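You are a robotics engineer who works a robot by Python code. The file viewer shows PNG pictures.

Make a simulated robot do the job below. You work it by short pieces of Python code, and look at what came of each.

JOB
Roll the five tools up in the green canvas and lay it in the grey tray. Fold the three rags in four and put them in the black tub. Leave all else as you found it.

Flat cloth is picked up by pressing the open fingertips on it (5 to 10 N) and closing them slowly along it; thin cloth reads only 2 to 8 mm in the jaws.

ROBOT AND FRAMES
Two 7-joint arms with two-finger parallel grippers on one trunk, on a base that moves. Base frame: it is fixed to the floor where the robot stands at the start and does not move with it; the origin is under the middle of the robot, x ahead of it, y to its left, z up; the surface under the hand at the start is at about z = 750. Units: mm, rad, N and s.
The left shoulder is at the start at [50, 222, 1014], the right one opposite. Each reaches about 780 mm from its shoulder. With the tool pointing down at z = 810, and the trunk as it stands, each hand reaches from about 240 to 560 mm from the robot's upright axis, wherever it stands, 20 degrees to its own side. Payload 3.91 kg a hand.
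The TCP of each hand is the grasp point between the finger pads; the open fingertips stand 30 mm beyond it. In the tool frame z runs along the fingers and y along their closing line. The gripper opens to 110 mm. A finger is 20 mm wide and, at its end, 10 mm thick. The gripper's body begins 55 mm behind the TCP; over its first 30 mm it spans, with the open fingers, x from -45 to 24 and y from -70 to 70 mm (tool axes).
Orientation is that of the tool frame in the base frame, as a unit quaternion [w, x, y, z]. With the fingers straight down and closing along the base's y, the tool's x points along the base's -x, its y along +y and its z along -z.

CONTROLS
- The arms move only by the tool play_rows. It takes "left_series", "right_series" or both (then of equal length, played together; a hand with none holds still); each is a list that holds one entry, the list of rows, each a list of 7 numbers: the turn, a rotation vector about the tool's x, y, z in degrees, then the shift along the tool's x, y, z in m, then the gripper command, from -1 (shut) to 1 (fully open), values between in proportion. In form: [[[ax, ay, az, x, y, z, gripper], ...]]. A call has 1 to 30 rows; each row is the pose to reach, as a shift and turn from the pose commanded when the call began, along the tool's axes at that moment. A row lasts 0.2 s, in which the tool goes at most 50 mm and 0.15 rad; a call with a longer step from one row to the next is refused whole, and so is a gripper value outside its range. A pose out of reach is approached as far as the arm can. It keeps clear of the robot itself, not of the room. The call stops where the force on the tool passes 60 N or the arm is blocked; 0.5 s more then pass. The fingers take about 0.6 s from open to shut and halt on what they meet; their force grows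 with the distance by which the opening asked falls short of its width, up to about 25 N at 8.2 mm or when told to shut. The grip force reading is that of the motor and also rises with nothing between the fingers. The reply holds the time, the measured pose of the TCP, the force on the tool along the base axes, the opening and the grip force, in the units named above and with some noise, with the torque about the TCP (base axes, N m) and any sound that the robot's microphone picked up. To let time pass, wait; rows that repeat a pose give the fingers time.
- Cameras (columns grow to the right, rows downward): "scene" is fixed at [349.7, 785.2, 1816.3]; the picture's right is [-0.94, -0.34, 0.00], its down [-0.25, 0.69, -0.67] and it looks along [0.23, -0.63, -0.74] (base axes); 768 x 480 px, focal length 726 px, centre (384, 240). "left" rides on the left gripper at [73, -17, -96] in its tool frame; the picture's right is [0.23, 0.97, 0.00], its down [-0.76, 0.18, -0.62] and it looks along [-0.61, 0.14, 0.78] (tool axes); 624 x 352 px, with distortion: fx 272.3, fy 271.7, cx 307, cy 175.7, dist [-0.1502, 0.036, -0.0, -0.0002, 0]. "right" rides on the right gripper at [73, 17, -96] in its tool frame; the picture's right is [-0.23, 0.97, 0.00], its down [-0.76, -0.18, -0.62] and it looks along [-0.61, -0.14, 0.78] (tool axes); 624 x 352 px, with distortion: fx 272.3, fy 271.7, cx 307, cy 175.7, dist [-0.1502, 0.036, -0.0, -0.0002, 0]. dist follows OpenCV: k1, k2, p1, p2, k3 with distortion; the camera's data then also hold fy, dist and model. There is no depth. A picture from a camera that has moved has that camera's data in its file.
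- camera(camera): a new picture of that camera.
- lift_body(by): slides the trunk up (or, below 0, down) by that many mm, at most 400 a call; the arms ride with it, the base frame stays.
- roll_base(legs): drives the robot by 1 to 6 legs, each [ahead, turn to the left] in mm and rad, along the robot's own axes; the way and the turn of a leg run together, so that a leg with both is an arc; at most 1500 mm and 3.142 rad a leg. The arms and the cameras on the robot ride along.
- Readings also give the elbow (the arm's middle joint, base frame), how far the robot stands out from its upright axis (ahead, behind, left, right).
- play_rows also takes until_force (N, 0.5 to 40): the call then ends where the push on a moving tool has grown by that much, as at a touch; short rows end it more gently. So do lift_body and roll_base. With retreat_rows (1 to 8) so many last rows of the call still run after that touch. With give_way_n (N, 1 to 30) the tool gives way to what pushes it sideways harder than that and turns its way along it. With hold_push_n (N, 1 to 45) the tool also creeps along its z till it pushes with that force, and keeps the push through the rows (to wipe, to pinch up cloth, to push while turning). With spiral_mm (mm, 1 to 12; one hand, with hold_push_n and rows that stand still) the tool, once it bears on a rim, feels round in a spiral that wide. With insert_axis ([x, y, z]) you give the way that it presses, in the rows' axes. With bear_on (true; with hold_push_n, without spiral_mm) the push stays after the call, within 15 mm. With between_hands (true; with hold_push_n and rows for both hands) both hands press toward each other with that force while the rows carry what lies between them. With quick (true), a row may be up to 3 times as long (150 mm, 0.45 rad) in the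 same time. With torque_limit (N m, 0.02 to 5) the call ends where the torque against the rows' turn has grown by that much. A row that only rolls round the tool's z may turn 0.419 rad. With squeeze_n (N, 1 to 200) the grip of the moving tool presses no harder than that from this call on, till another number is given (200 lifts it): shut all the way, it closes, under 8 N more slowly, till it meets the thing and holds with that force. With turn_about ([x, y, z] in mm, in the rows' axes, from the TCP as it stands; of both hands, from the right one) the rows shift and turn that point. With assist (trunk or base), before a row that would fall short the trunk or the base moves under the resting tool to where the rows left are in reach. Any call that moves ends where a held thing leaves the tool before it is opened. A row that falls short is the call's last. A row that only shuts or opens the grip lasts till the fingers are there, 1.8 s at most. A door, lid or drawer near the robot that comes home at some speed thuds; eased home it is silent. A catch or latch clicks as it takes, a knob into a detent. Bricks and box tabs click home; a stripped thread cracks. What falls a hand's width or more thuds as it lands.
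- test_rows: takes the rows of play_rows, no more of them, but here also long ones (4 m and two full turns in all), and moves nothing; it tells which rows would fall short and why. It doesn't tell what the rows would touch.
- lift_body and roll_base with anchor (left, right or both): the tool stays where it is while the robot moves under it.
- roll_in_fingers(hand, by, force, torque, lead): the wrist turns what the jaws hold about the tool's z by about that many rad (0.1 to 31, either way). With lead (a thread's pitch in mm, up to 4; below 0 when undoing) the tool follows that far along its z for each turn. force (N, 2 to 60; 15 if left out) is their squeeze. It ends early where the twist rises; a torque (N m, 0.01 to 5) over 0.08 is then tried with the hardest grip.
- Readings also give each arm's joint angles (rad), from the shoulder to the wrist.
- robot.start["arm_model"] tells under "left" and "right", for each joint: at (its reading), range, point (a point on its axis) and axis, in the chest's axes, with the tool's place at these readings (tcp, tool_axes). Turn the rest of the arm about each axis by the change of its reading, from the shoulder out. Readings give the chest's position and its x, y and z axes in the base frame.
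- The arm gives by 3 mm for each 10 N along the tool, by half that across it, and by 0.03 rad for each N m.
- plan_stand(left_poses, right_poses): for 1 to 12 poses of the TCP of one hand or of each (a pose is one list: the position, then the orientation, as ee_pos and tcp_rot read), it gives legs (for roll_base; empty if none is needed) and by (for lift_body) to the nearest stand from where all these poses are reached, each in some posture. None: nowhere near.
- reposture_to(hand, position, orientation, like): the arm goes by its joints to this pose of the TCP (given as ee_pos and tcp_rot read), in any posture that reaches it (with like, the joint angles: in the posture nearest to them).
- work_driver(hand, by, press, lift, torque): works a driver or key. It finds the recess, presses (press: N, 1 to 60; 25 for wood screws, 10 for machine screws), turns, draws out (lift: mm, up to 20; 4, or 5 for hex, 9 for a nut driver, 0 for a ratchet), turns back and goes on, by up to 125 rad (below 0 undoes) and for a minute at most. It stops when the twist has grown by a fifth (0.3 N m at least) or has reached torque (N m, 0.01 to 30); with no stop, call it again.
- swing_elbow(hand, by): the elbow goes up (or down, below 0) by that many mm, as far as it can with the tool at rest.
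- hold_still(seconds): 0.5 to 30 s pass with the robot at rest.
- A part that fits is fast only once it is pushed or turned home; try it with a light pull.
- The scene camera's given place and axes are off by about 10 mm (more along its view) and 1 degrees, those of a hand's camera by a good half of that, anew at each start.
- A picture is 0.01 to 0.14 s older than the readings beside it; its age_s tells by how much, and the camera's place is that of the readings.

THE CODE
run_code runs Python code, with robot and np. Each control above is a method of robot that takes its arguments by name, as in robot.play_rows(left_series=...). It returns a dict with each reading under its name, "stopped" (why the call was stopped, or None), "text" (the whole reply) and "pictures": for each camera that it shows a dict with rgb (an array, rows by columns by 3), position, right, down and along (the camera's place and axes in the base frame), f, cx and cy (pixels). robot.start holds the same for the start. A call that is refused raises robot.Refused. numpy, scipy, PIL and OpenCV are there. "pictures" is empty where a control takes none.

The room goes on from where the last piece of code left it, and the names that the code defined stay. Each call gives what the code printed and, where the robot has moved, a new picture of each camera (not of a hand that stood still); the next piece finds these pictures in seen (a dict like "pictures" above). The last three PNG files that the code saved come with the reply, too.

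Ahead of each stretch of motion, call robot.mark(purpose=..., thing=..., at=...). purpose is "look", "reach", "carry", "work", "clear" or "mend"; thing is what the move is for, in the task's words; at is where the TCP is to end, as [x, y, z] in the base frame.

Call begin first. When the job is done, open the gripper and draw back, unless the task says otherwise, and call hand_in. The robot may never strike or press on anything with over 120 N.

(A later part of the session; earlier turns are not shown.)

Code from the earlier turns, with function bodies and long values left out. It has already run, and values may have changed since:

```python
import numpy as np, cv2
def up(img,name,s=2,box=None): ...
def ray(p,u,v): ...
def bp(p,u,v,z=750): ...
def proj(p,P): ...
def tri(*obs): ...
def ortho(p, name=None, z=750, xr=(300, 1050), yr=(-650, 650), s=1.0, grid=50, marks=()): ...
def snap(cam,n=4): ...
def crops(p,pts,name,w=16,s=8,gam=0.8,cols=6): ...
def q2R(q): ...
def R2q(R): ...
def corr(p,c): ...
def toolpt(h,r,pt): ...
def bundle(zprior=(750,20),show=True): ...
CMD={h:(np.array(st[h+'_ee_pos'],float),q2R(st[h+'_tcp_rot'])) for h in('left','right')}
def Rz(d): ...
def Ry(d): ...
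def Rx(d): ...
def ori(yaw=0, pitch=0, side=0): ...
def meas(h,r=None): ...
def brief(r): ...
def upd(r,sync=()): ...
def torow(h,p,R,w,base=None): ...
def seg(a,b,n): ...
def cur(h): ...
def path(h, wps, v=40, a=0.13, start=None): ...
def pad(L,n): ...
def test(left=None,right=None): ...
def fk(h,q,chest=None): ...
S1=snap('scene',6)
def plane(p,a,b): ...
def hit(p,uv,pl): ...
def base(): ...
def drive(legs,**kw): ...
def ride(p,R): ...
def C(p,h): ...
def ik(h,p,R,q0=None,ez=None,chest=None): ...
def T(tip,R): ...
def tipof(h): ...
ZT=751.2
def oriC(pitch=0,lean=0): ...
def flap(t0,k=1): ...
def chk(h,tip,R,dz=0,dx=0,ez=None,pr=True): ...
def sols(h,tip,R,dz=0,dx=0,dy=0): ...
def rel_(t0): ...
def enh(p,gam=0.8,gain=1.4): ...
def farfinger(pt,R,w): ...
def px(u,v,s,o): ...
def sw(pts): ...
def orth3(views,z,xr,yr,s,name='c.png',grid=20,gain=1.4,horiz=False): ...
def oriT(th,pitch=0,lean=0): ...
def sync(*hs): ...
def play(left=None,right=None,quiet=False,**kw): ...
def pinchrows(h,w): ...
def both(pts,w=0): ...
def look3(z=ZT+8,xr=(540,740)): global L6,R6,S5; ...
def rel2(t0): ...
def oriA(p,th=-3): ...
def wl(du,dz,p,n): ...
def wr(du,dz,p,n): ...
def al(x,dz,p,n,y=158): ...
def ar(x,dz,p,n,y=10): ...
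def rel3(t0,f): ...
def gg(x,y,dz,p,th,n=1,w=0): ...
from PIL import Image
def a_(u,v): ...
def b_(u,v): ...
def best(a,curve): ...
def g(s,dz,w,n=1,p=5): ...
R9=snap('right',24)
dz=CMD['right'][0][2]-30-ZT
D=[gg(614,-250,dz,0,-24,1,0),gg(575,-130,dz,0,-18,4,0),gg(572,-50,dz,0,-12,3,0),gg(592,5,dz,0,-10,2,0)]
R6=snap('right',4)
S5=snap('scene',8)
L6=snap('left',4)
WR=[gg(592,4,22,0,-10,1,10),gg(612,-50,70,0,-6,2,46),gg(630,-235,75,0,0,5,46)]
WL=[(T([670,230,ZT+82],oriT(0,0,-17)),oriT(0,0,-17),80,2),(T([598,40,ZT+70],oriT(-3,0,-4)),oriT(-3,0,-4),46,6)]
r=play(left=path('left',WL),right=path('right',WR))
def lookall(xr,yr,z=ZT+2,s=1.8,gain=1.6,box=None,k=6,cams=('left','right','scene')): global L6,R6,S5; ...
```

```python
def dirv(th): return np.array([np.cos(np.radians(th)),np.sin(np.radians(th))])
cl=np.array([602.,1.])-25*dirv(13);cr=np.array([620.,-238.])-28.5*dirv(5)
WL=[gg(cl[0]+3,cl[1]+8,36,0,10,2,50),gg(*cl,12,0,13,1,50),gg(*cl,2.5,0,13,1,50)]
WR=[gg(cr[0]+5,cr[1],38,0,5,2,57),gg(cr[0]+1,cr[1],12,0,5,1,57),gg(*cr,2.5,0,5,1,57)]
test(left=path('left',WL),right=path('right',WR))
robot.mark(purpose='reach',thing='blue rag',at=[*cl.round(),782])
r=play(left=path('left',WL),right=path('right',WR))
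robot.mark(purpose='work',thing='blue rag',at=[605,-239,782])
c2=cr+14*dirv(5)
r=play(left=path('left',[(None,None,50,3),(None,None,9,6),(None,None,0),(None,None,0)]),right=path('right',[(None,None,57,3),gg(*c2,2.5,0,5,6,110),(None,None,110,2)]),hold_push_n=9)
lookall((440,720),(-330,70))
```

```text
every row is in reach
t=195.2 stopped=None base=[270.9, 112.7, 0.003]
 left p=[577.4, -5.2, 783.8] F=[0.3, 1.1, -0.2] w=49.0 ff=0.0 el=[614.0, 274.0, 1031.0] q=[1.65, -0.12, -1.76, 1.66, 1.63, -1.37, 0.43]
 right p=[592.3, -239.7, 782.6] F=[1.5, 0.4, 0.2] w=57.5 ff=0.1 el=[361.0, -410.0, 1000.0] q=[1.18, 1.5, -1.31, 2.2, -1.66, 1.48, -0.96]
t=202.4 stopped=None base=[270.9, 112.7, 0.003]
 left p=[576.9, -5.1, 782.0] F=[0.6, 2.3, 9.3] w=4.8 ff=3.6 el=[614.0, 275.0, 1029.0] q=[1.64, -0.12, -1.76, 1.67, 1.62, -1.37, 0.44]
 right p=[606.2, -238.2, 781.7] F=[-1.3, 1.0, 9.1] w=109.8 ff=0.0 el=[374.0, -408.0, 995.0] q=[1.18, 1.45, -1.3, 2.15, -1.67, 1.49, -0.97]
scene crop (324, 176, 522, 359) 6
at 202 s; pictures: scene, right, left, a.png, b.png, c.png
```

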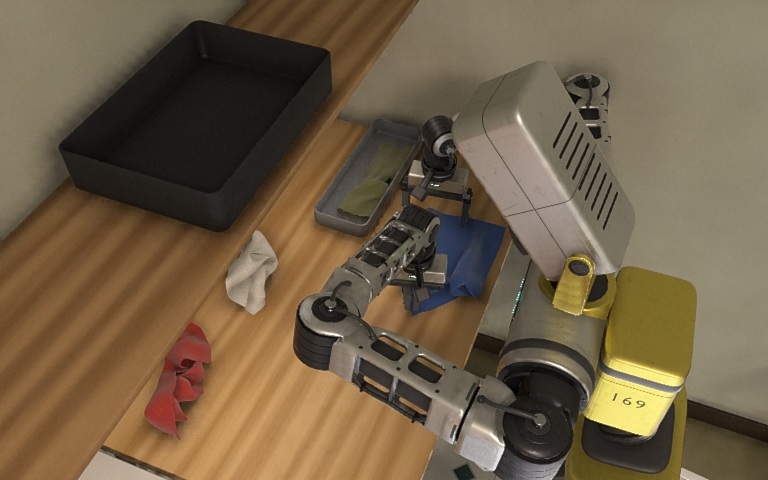

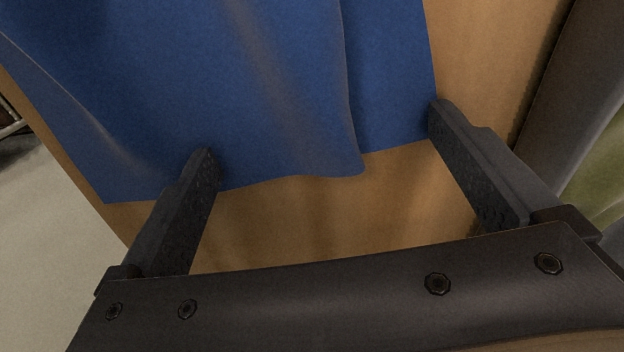

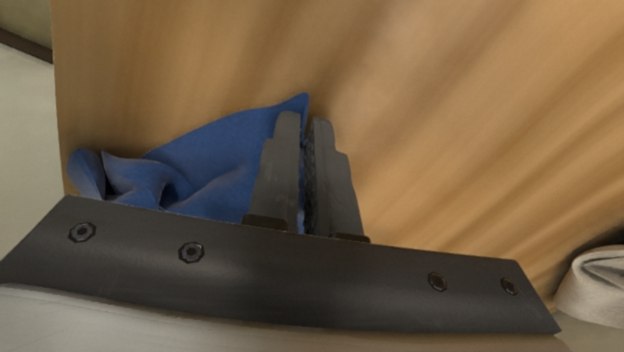

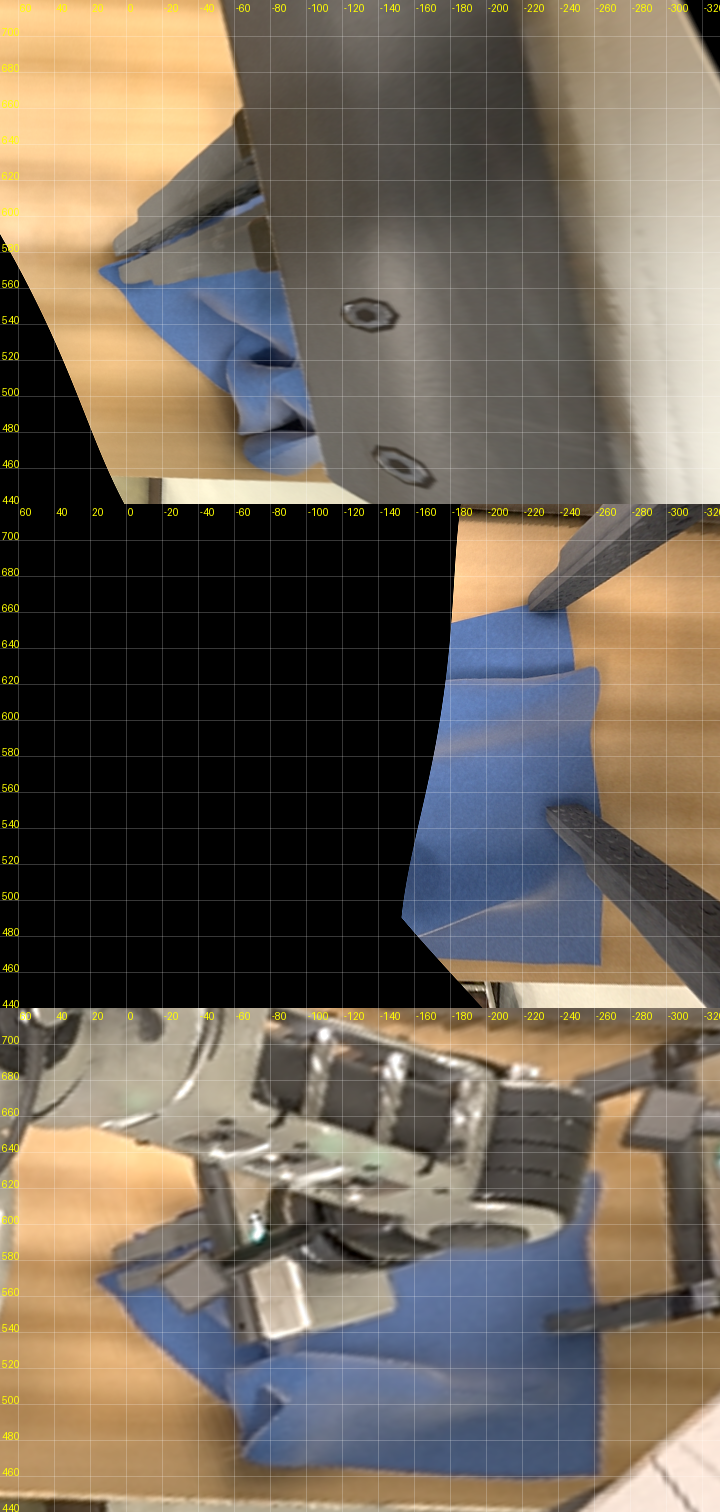

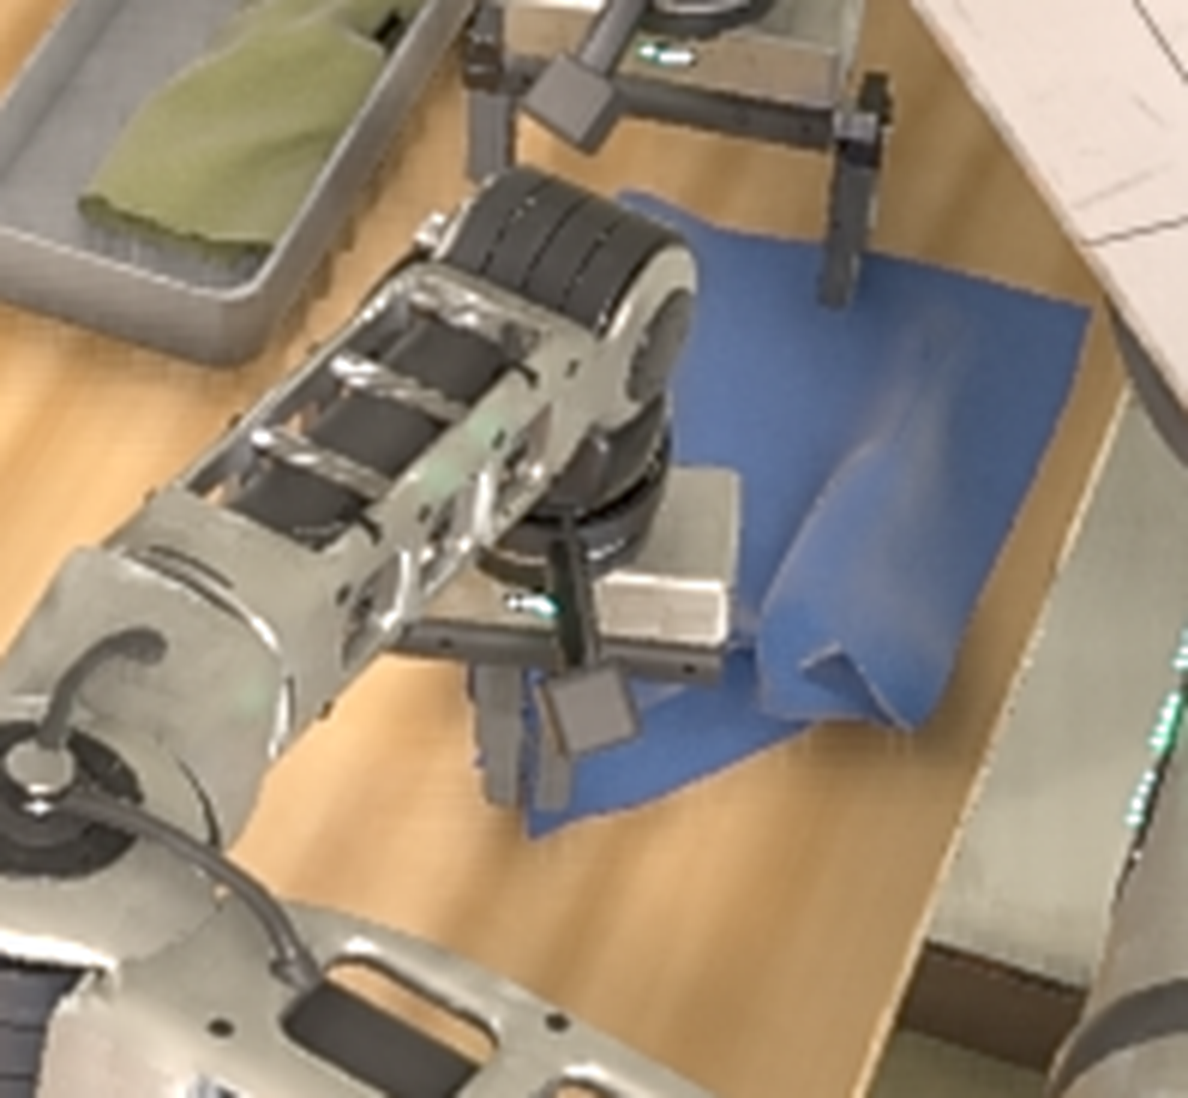

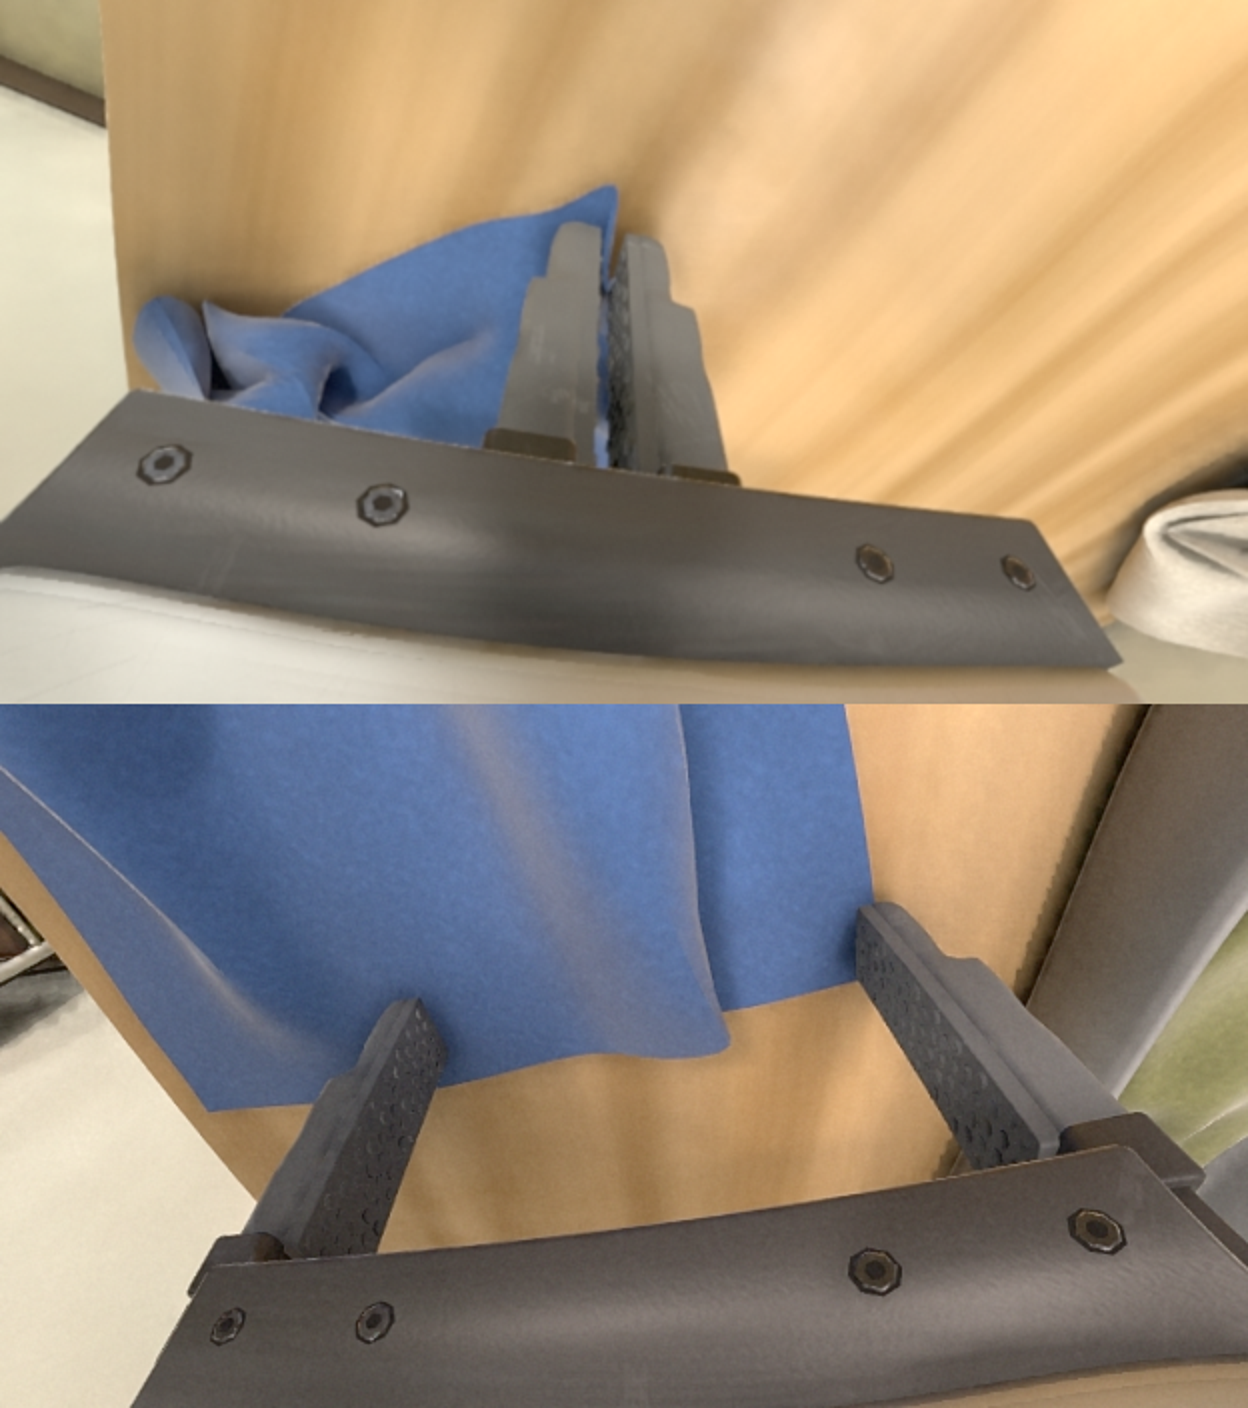

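```python
rr=robot.camera(camera='left');print({k:v for k,v in rr.items() if 'width' in k or 'finger' in k})
WR=[gg(608,-238,26,0,5,2,108),gg(650,-233,30,-2,7,2,48),gg(656,-232,14,-3,8,1,41),gg(650,-233,6,-3,8,1,41),gg(649.5,-233,2.5,-3,8,1,41)]
robot.mark(purpose='reach',thing='blue rag',at=[651,-233,782])
r=play(right=path('right',WR))
R7=snap('right',3)
robot.mark(purpose='work',thing='blue rag',at=[651,-233,782])
r=play(right=path('right',[(None,None,41,2),(None,None,14,4),(None,None,0),(None,None,0)]),hold_push_n=8)
R6=snap('right',3)
Image.fromarray(np.clip(np.vstack([enh(R7,.75,1.8)['rgb'],enh(R6,.75,1.8)['rgb']]),0,255).astype(np.uint8)).resize((1248,1408),Image.BICUBIC).save('c.png')
```

```text
{}
t=204.1 stopped=None base=[270.9, 112.7, 0.003]
 left p=[577.0, -5.2, 782.0] F=[0.1, 3.4, 8.7] w=4.8 ff=4.2 el=[614.0, 275.0, 1029.0] q=[1.65, -0.12, -1.76, 1.67, 1.62, -1.37, 0.44]
 right p=[651.2, -233.2, 783.5] F=[0.7, 0.8, 2.2] w=41.0 ff=0.0 el=[422.0, -394.0, 978.0] q=[1.2, 1.28, -1.27, 1.95, -1.66, 1.6, -1.05]
t=207.3 stopped=None base=[270.9, 112.7, 0.003]
 left p=[576.9, -5.1, 782.0] F=[0.4, 2.8, 8.9] w=4.8 ff=4.1 el=[614.0, 275.0, 1029.0] q=[1.64, -0.12, -1.76, 1.67, 1.62, -1.37, 0.44]
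 right p=[650.7, -232.6, 781.9] F=[-0.6, 0.7, 8.8] w=1.8 ff=25.1 el=[423.0, -393.0, 978.0] q=[1.2, 1.27, -1.27, 1.95, -1.66, 1.6, -1.05]
at 207 s; pictures: scene, right, c.png
```

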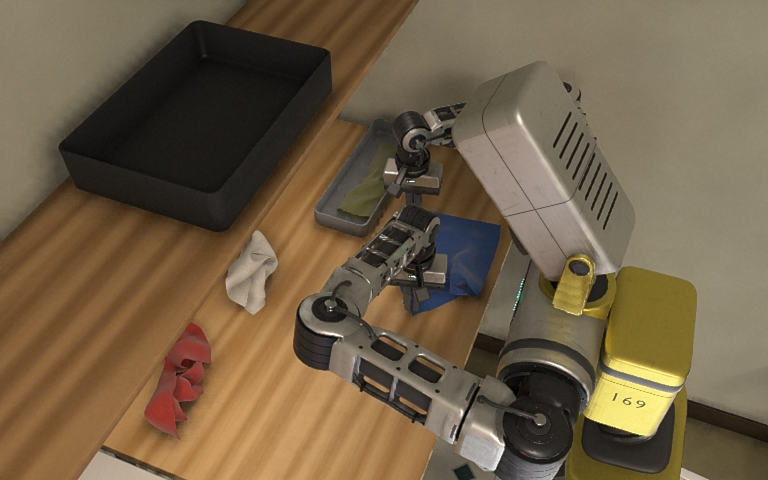

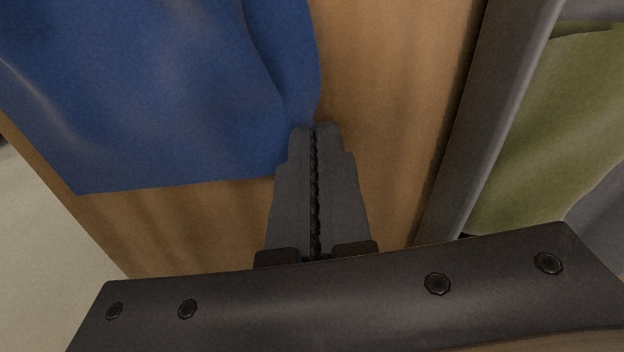

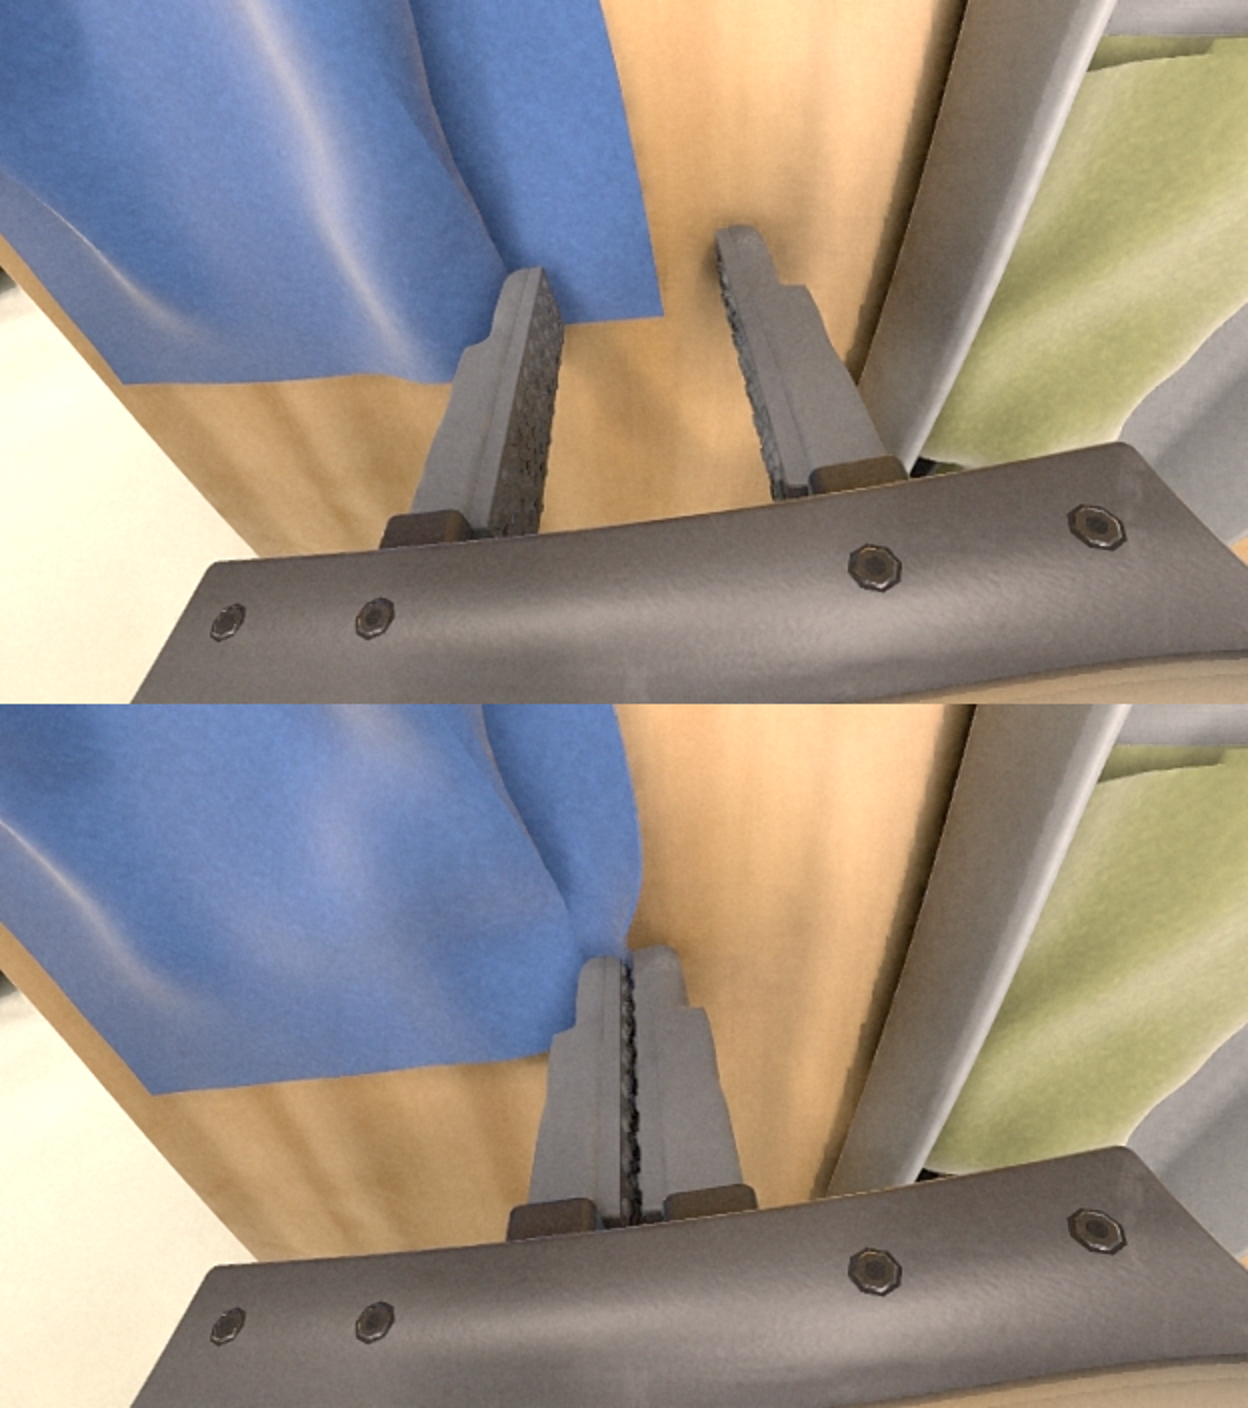

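```python
robot.mark(purpose='work',thing='blue rag',at=[577,-5,782])
r=play(left=path('left',[(None,None,0)]))
if r['left_finger_force']<12:
    r=play(left=path('left',[(None,None,12),(None,None,0),(None,None,0)]))
L6=snap('left',3);up(enh(L6,.75,1.8)['rgb'],'c.png',5,(180,50,420,260))
```

```text
t=207.6 stopped=None base=[270.9, 112.7, 0.003]
 left p=[576.9, -5.1, 782.0] F=[0.6, 2.8, 8.5] w=4.8 ff=3.5 el=[614.0, 275.0, 1029.0] q=[1.64, -0.12, -1.76, 1.67, 1.62, -1.37, 0.44]
 right p=[650.7, -232.6, 781.9] F=[-0.6, 0.6, 9.3] w=1.8 ff=24.9 el=[423.0, -393.0, 978.0] q=[1.2, 1.27, -1.27, 1.95, -1.66, 1.6, -1.05]
resync left [-0.  -0.2  3.1]
t=214.4 stopped=None base=[270.9, 112.7, 0.003]
 left p=[576.9, -5.3, 782.3] F=[1.9, 0.3, 0.2] w=3.0 ff=2.8 el=[614.0, 275.0, 1029.0] q=[1.64, -0.12, -1.76, 1.67, 1.62, -1.37, 0.44]
 right p=[650.8, -232.7, 781.9] F=[-0.8, 1.0, 9.5] w=1.8 ff=25.2 el=[423.0, -393.0, 978.0] q=[1.2, 1.27, -1.27, 1.95, -1.66, 1.6, -1.05]
at 214 s; pictures: scene, c.png
```

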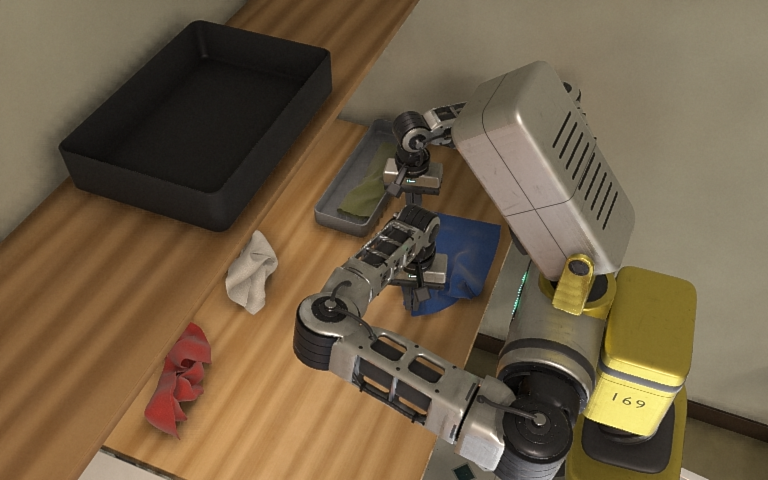

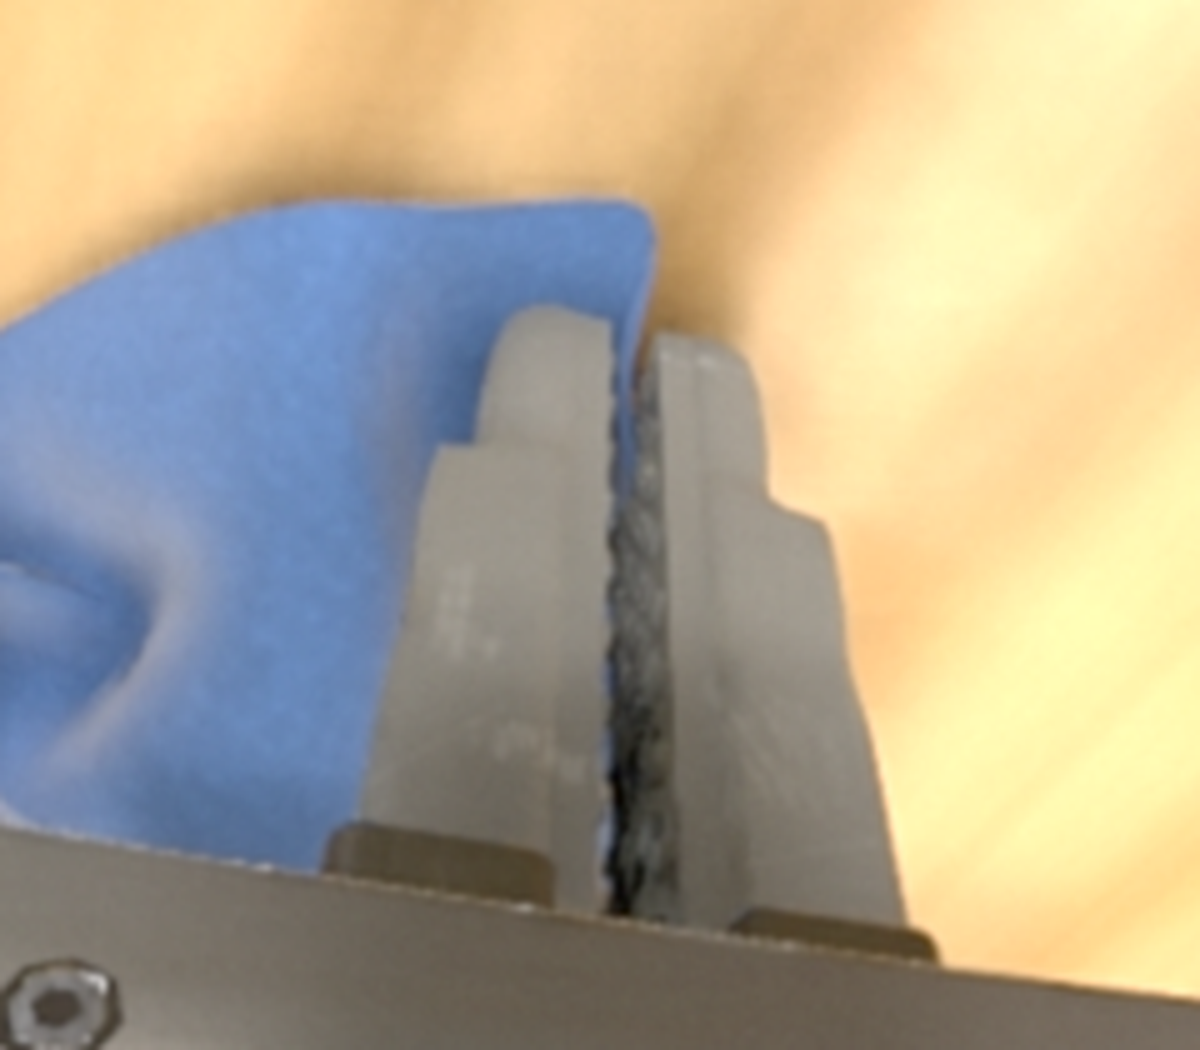

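```python
r=play(left=path('left',[(None,None,0)]),squeeze_n=200)
print(r['text'])
```

```text
t=214.7 stopped=None base=[270.9, 112.7, 0.003]
 left p=[576.9, -5.3, 782.3] F=[1.8, 0.1, 0.2] w=3.0 ff=2.5 el=[614.0, 275.0, 1029.0] q=[1.64, -0.12, -1.76, 1.67, 1.62, -1.37, 0.44]
 right p=[650.8, -232.7, 781.9] F=[-0.9, 0.9, 9.5] w=1.8 ff=25.1 el=[423.0, -393.0, 978.0] q=[1.2, 1.27, -1.27, 1.95, -1.66, 1.6, -1.05]
t: 214.7
left_ee_pos: [576.9, -5.3, 782.3]
left_tcp_rot: [0.004, 0.62, 0.784, 0.002]
left_contact_force: [1.8, 0.1, 0.2]
left_mean force: [1.83, 0.18, 0.17]
left_ft_torque: [0.05, 0.04, -0.15]
left_width: 3.0
left_finger_force: 2.5
left_joint angles: [1.644, -0.119, -1.758, 1.67, 1.618, -1.37, 0.44]
left_elbow: [614.0, 275.0, 1029.0]
right_ee_pos: [650.8, -232.7, 781.9]
right_tcp_rot: [-0.021, 0.655, 0.755, -0.019]
right_contact_force: [-0.9, 0.9, 9.5]
right_mean force: [-0.9, 0.97, 9.52]
right_ft_torque: [-0.03, 0.3, -0.03]
right_width: 1.8
right_finger_force: 25.1
right_joint angles: [1.196, 1.272, -1.269, 1.946, -1.658, 1.604, -1.052]
right_elbow: [423.0, -393.0, 978.0]
left joints allow a turn about the tool's z of: [3.316, -2.618]
trunk travel left (down, up): [-253.0, 230.0]
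robot x, y, heading: [270.9, 112.7, 0.003]
stands out: [440.0, 290.0, 290.0, 570.0]
chest position: [271.2, 107.9, 1010.9]
chest axes: [[1.0, 0.0004, 0.0007], [-0.0004, 1.0, -0.0006], [-0.0007, 0.0006, 1.0]]
at 215 s; pictures: scene
```

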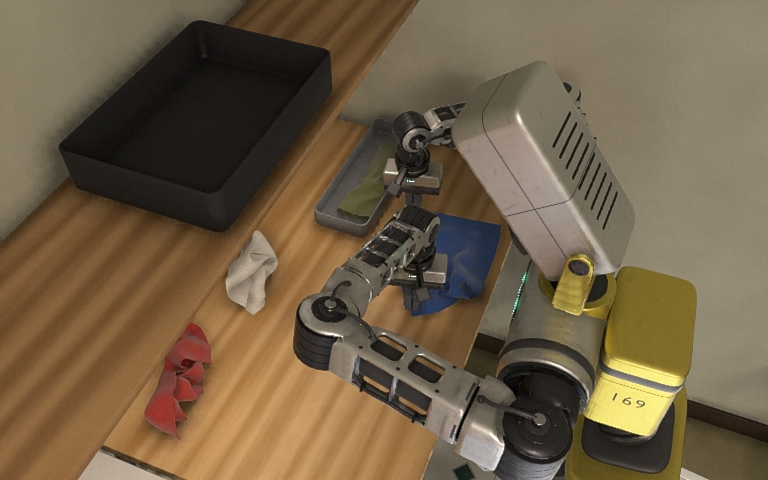

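```python
def two(x,y,dz,th,sep,pl=0,n=1,w=0,dthl=0,dthr=0,dzl=0,dzr=0,pr=None,dxl=0,dxr=0):
    e=np.array([-np.sin(np.radians(th)),np.cos(np.radians(th))])*sep/2
    return gg(x+e[0]+dxl,y+e[1],dz+dzl,pl,th+dthl,n,w),gg(x-e[0]+dxr,y-e[1],dz+dzr,pl if pr is None else pr,th+dthr,n,w)
def path2(ws,v=40):
    cl,cr=cur('left'),cur('right');Ls=[];Rs=[]
    for wl,wr in ws:
        n=max(len(path('left',[wl],v=v,start=cl)),len(path('right',[wr],v=v,start=cr)))
        a=path('left',[(*wl[:3],n)],v=v,start=cl);b=path('right',[(*wr[:3],n)],v=v,start=cr)
        Ls+=a;Rs+=b;cl,cr=a[-1],b[-1]
    return dict(left=Ls,right=Rs)
sync('left')
P=path2([two(613,-116,18,18,236,-1,1,0,-5,-10),two(605,-80,110,13,234,0,3,0,-4,-8),two(612,20,225,4,234,0,4,0,-2,-5),two(622,70,262,0,234,0,3,0,0,-3)])
test(**P)
robot.mark(purpose='work',thing='blue rag',at=[622,187,1043])
r=play(**P)
def look2(box=None,k=5):
    global R6,L6,S5
    R6=snap('right',4);S5=snap('scene',8);L6=snap('left',4)
    box=box or (250,150,520,420);up(enh(S5,0.75,1.4)['rgb'],'b.png',k,box)
    Image.fromarray(np.clip(np.vstack([enh(L6,.75,1.5)['rgb'],enh(R6,.75,1.5)['rgb']]),0,255).astype(np.uint8)).resize((1248,1408),Image.BICUBIC).save('c.png')
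look2()
```

```text
every row is in reach
resync left [ 3.  -0.5 -3.3]
resync right [-1.1  0.8 -1.8]
t=217.4 stopped=None base=[270.9, 112.7, 0.003]
 left p=[625.0, 186.5, 1039.9] F=[2.9, 0.8, -2.6] w=3.0 ff=3.1 el=[552.0, 455.0, 1154.0] q=[2.12, 0.5, -1.48, 1.77, 2.14, -1.8, -0.21]
 right p=[620.9, -46.2, 1041.4] F=[0.7, 0.7, 0.4] w=1.5 ff=24.8 el=[513.0, -299.1, 1145.0] q=[2.18, 0.74, -1.53, 1.88, -1.0, 1.84, -0.28]
at 220 s; pictures: scene, right, left, b.png, c.png
```

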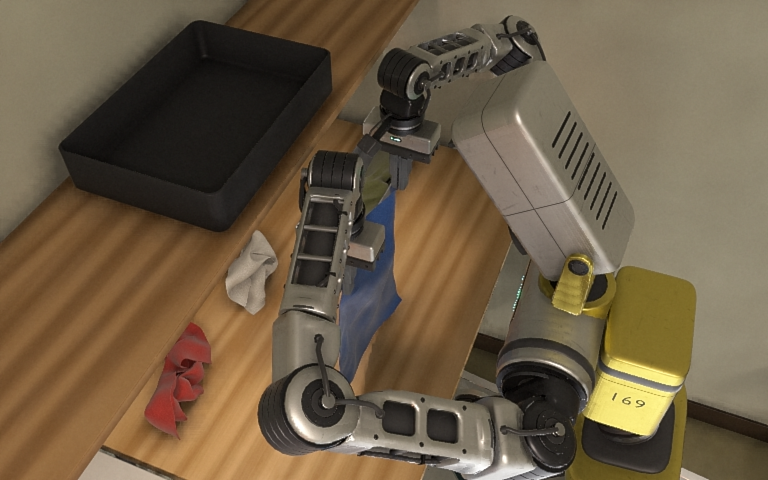

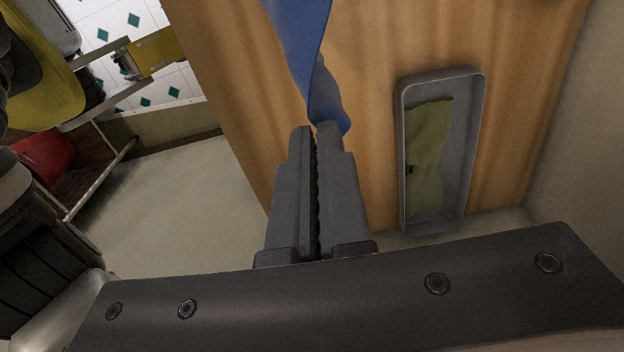

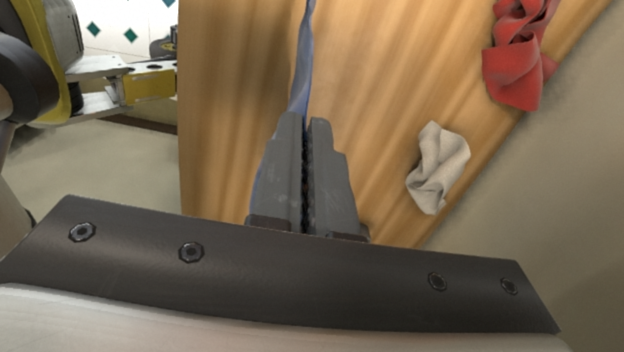

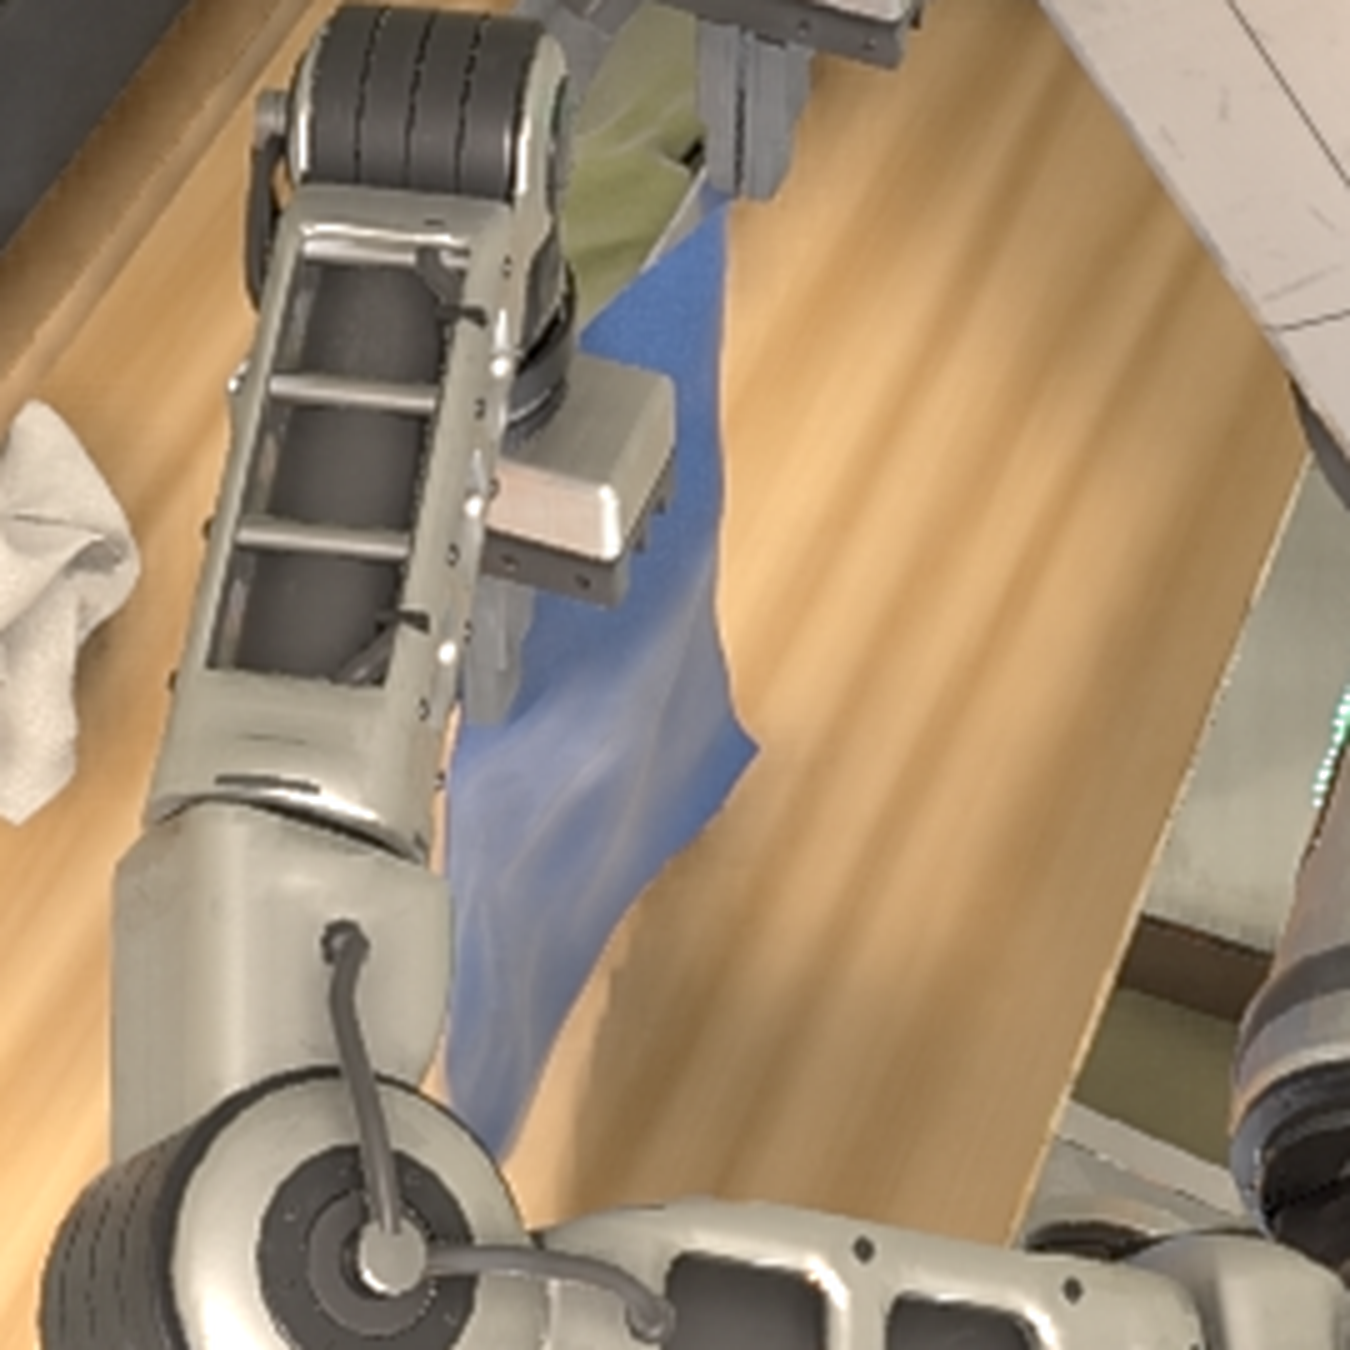

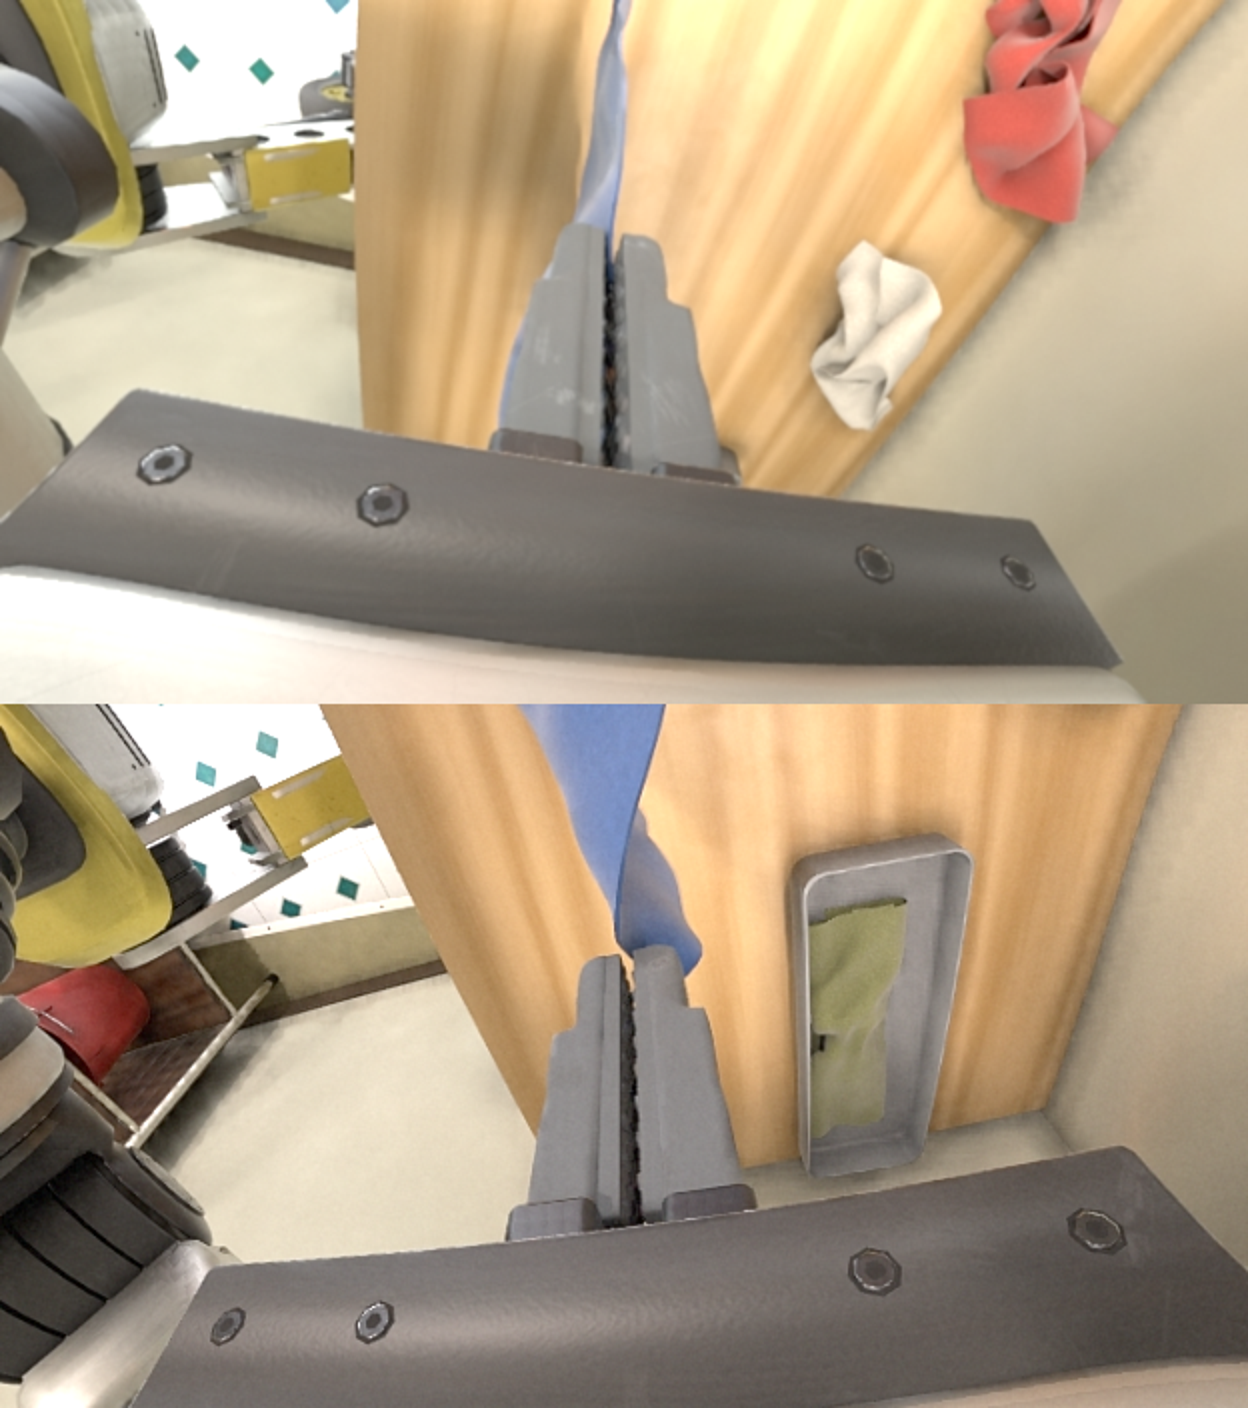

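```python
Sx=C(S5,'scene');Lx=C(L6,'left');Rx_=C(R6,'right')
def s_(u,v,k=5,o=(250,150)): return (Sx,*px(u,v,k,o))
def onx(ob,x):
    o,d=ray(*ob);return (o+d*(x-o[0])/d[0]-[0,0,ZT]).round(1)
for z in (1,10,20): print('C',bp(*s_(760,748),ZT+z).round(1))
for uv in [(725,200),(722,350),(722,500),(718,610),(735,710),(690,840),(640,895),(580,1005),(540,1085),(505,1160),(447,1080),(448,900),(452,770),(460,715),(583,340),(650,270)]:
    print(uv,onx(s_(*uv),622),bp(*s_(*uv),ZT+1).round()[:2])
print('left cam top',[bp(Lx,310,0,ZT+z).round() for z in (0,60,120,180,230)])
up(enh(R6,.7,1.8)['rgb'],'a.png',6,(240,0,400,170))
```

```text
C [599.4 -13.6 752.2]
C [597.3  -6.8 761.2]
C [5.950e+02 6.000e-01 7.712e+02]
(725, 200) [622.  -27.2 262.8] [ 711. -291.]
(722, 350) [622.  -27.1 193.2] [ 682. -205.]
(722, 500) [622.  -30.3 113.7] [ 654. -126.]
(718, 610) [622.  -28.2  55.5] [637. -72.]
(735, 710) [622.  -51.3 -30.3] [614. -27.]
(690, 840) [ 6.22e+02  1.00e-01 -4.96e+01] [610.  36.]
(640, 895) [622.   55.1 -13.7] [618.  65.]
(580, 1005) [ 6.220e+02  1.161e+02 -2.000e-01] [622. 117.]
(540, 1085) [622.  154.5   4.5] [623. 152.]
(505, 1160) [622.  187.1   5.6] [623. 184.]
(447, 1080) [622.  226.9 112.7] [654. 162.]
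(448, 900) [622.  217.  194.9] [683.  91.]
(452, 770) [622.  208.2 246.9] [704.  36.]
(460, 715) [622.  200.5 263. ] [711.  10.]
(583, 340) [622.   99.9 319.3] [ 738. -191.]
(650, 270) [622.   43.4 295.9] [ 726. -239.]
left cam top [array([621., 229., 751.]), array([619., 233., 811.]), array([618., 236., 871.]), array([617., 240., 931.]), array([615., 244., 981.])]
at 220 s; pictures: a.png
```

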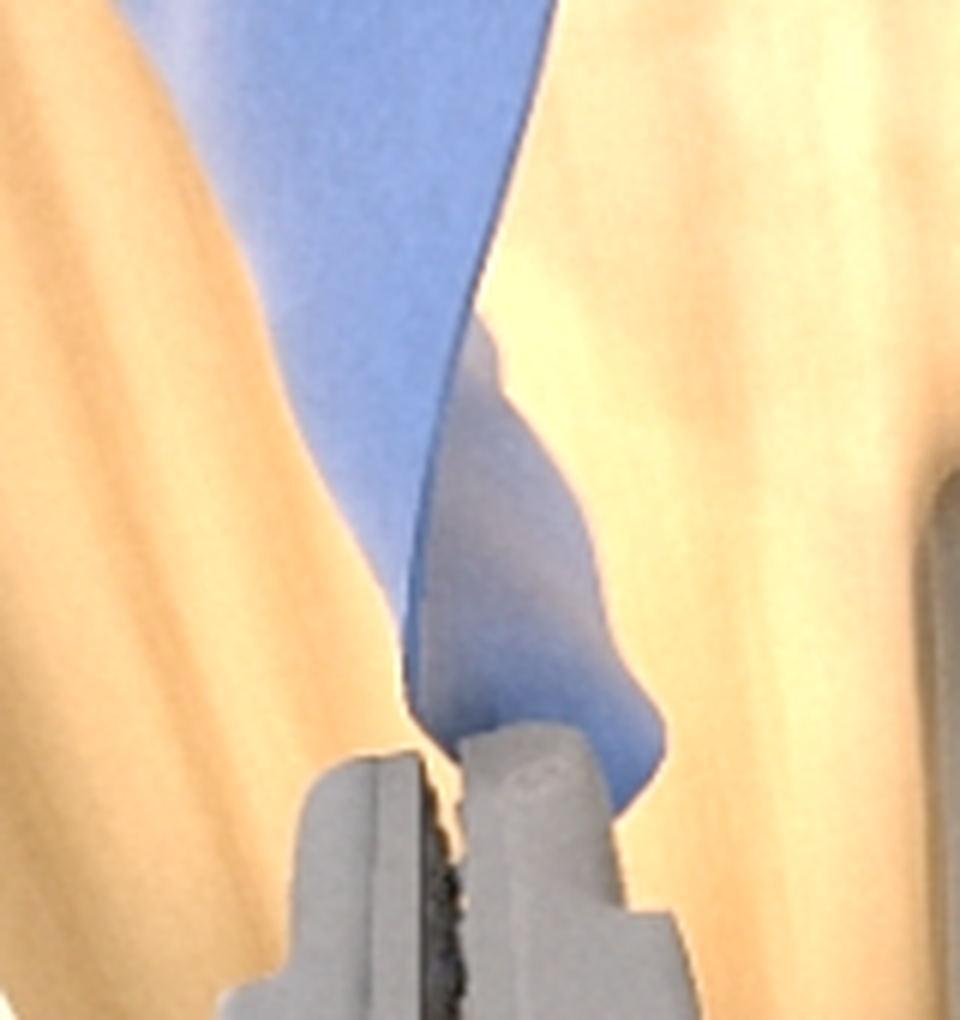

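```python
kw=dict(dzl=-34,dthr=-3)
P=path2([two(630,70,302,0,232,0,2,**kw),two(630,70,296,0,232,0,1,**kw),two(620,70,275,0,232,-1,2,**kw),two(560,70,215,0,232,-14,3,**kw),two(497,70,152,0,232,-26,3,**kw)])
test(**P)
robot.mark(purpose='work',thing='blue rag',at=[510,186,897])
r=play(**P)
lookall((440,720),(-110,290))
```

```text
every row is in reach
t=222.5 stopped=None base=[270.9, 112.7, 0.003]
 left p=[510.2, 186.8, 896.2] F=[0.2, 2.3, -2.8] w=3.0 ff=3.0 el=[576.0, 474.0, 1072.0] q=[1.81, 0.57, -1.61, 2.15, 2.24, -1.55, -0.01]
 right p=[509.6, -46.8, 930.5] F=[1.4, 0.8, -0.9] w=1.5 ff=24.7 el=[507.0, -327.0, 1109.0] q=[2.08, 0.86, -1.78, 2.23, -0.75, 1.6, -0.19]
scene crop (271, 246, 497, 471) 5.3097345132743365
at 223 s; pictures: scene, right, left, a.png, b.png, c.png
```

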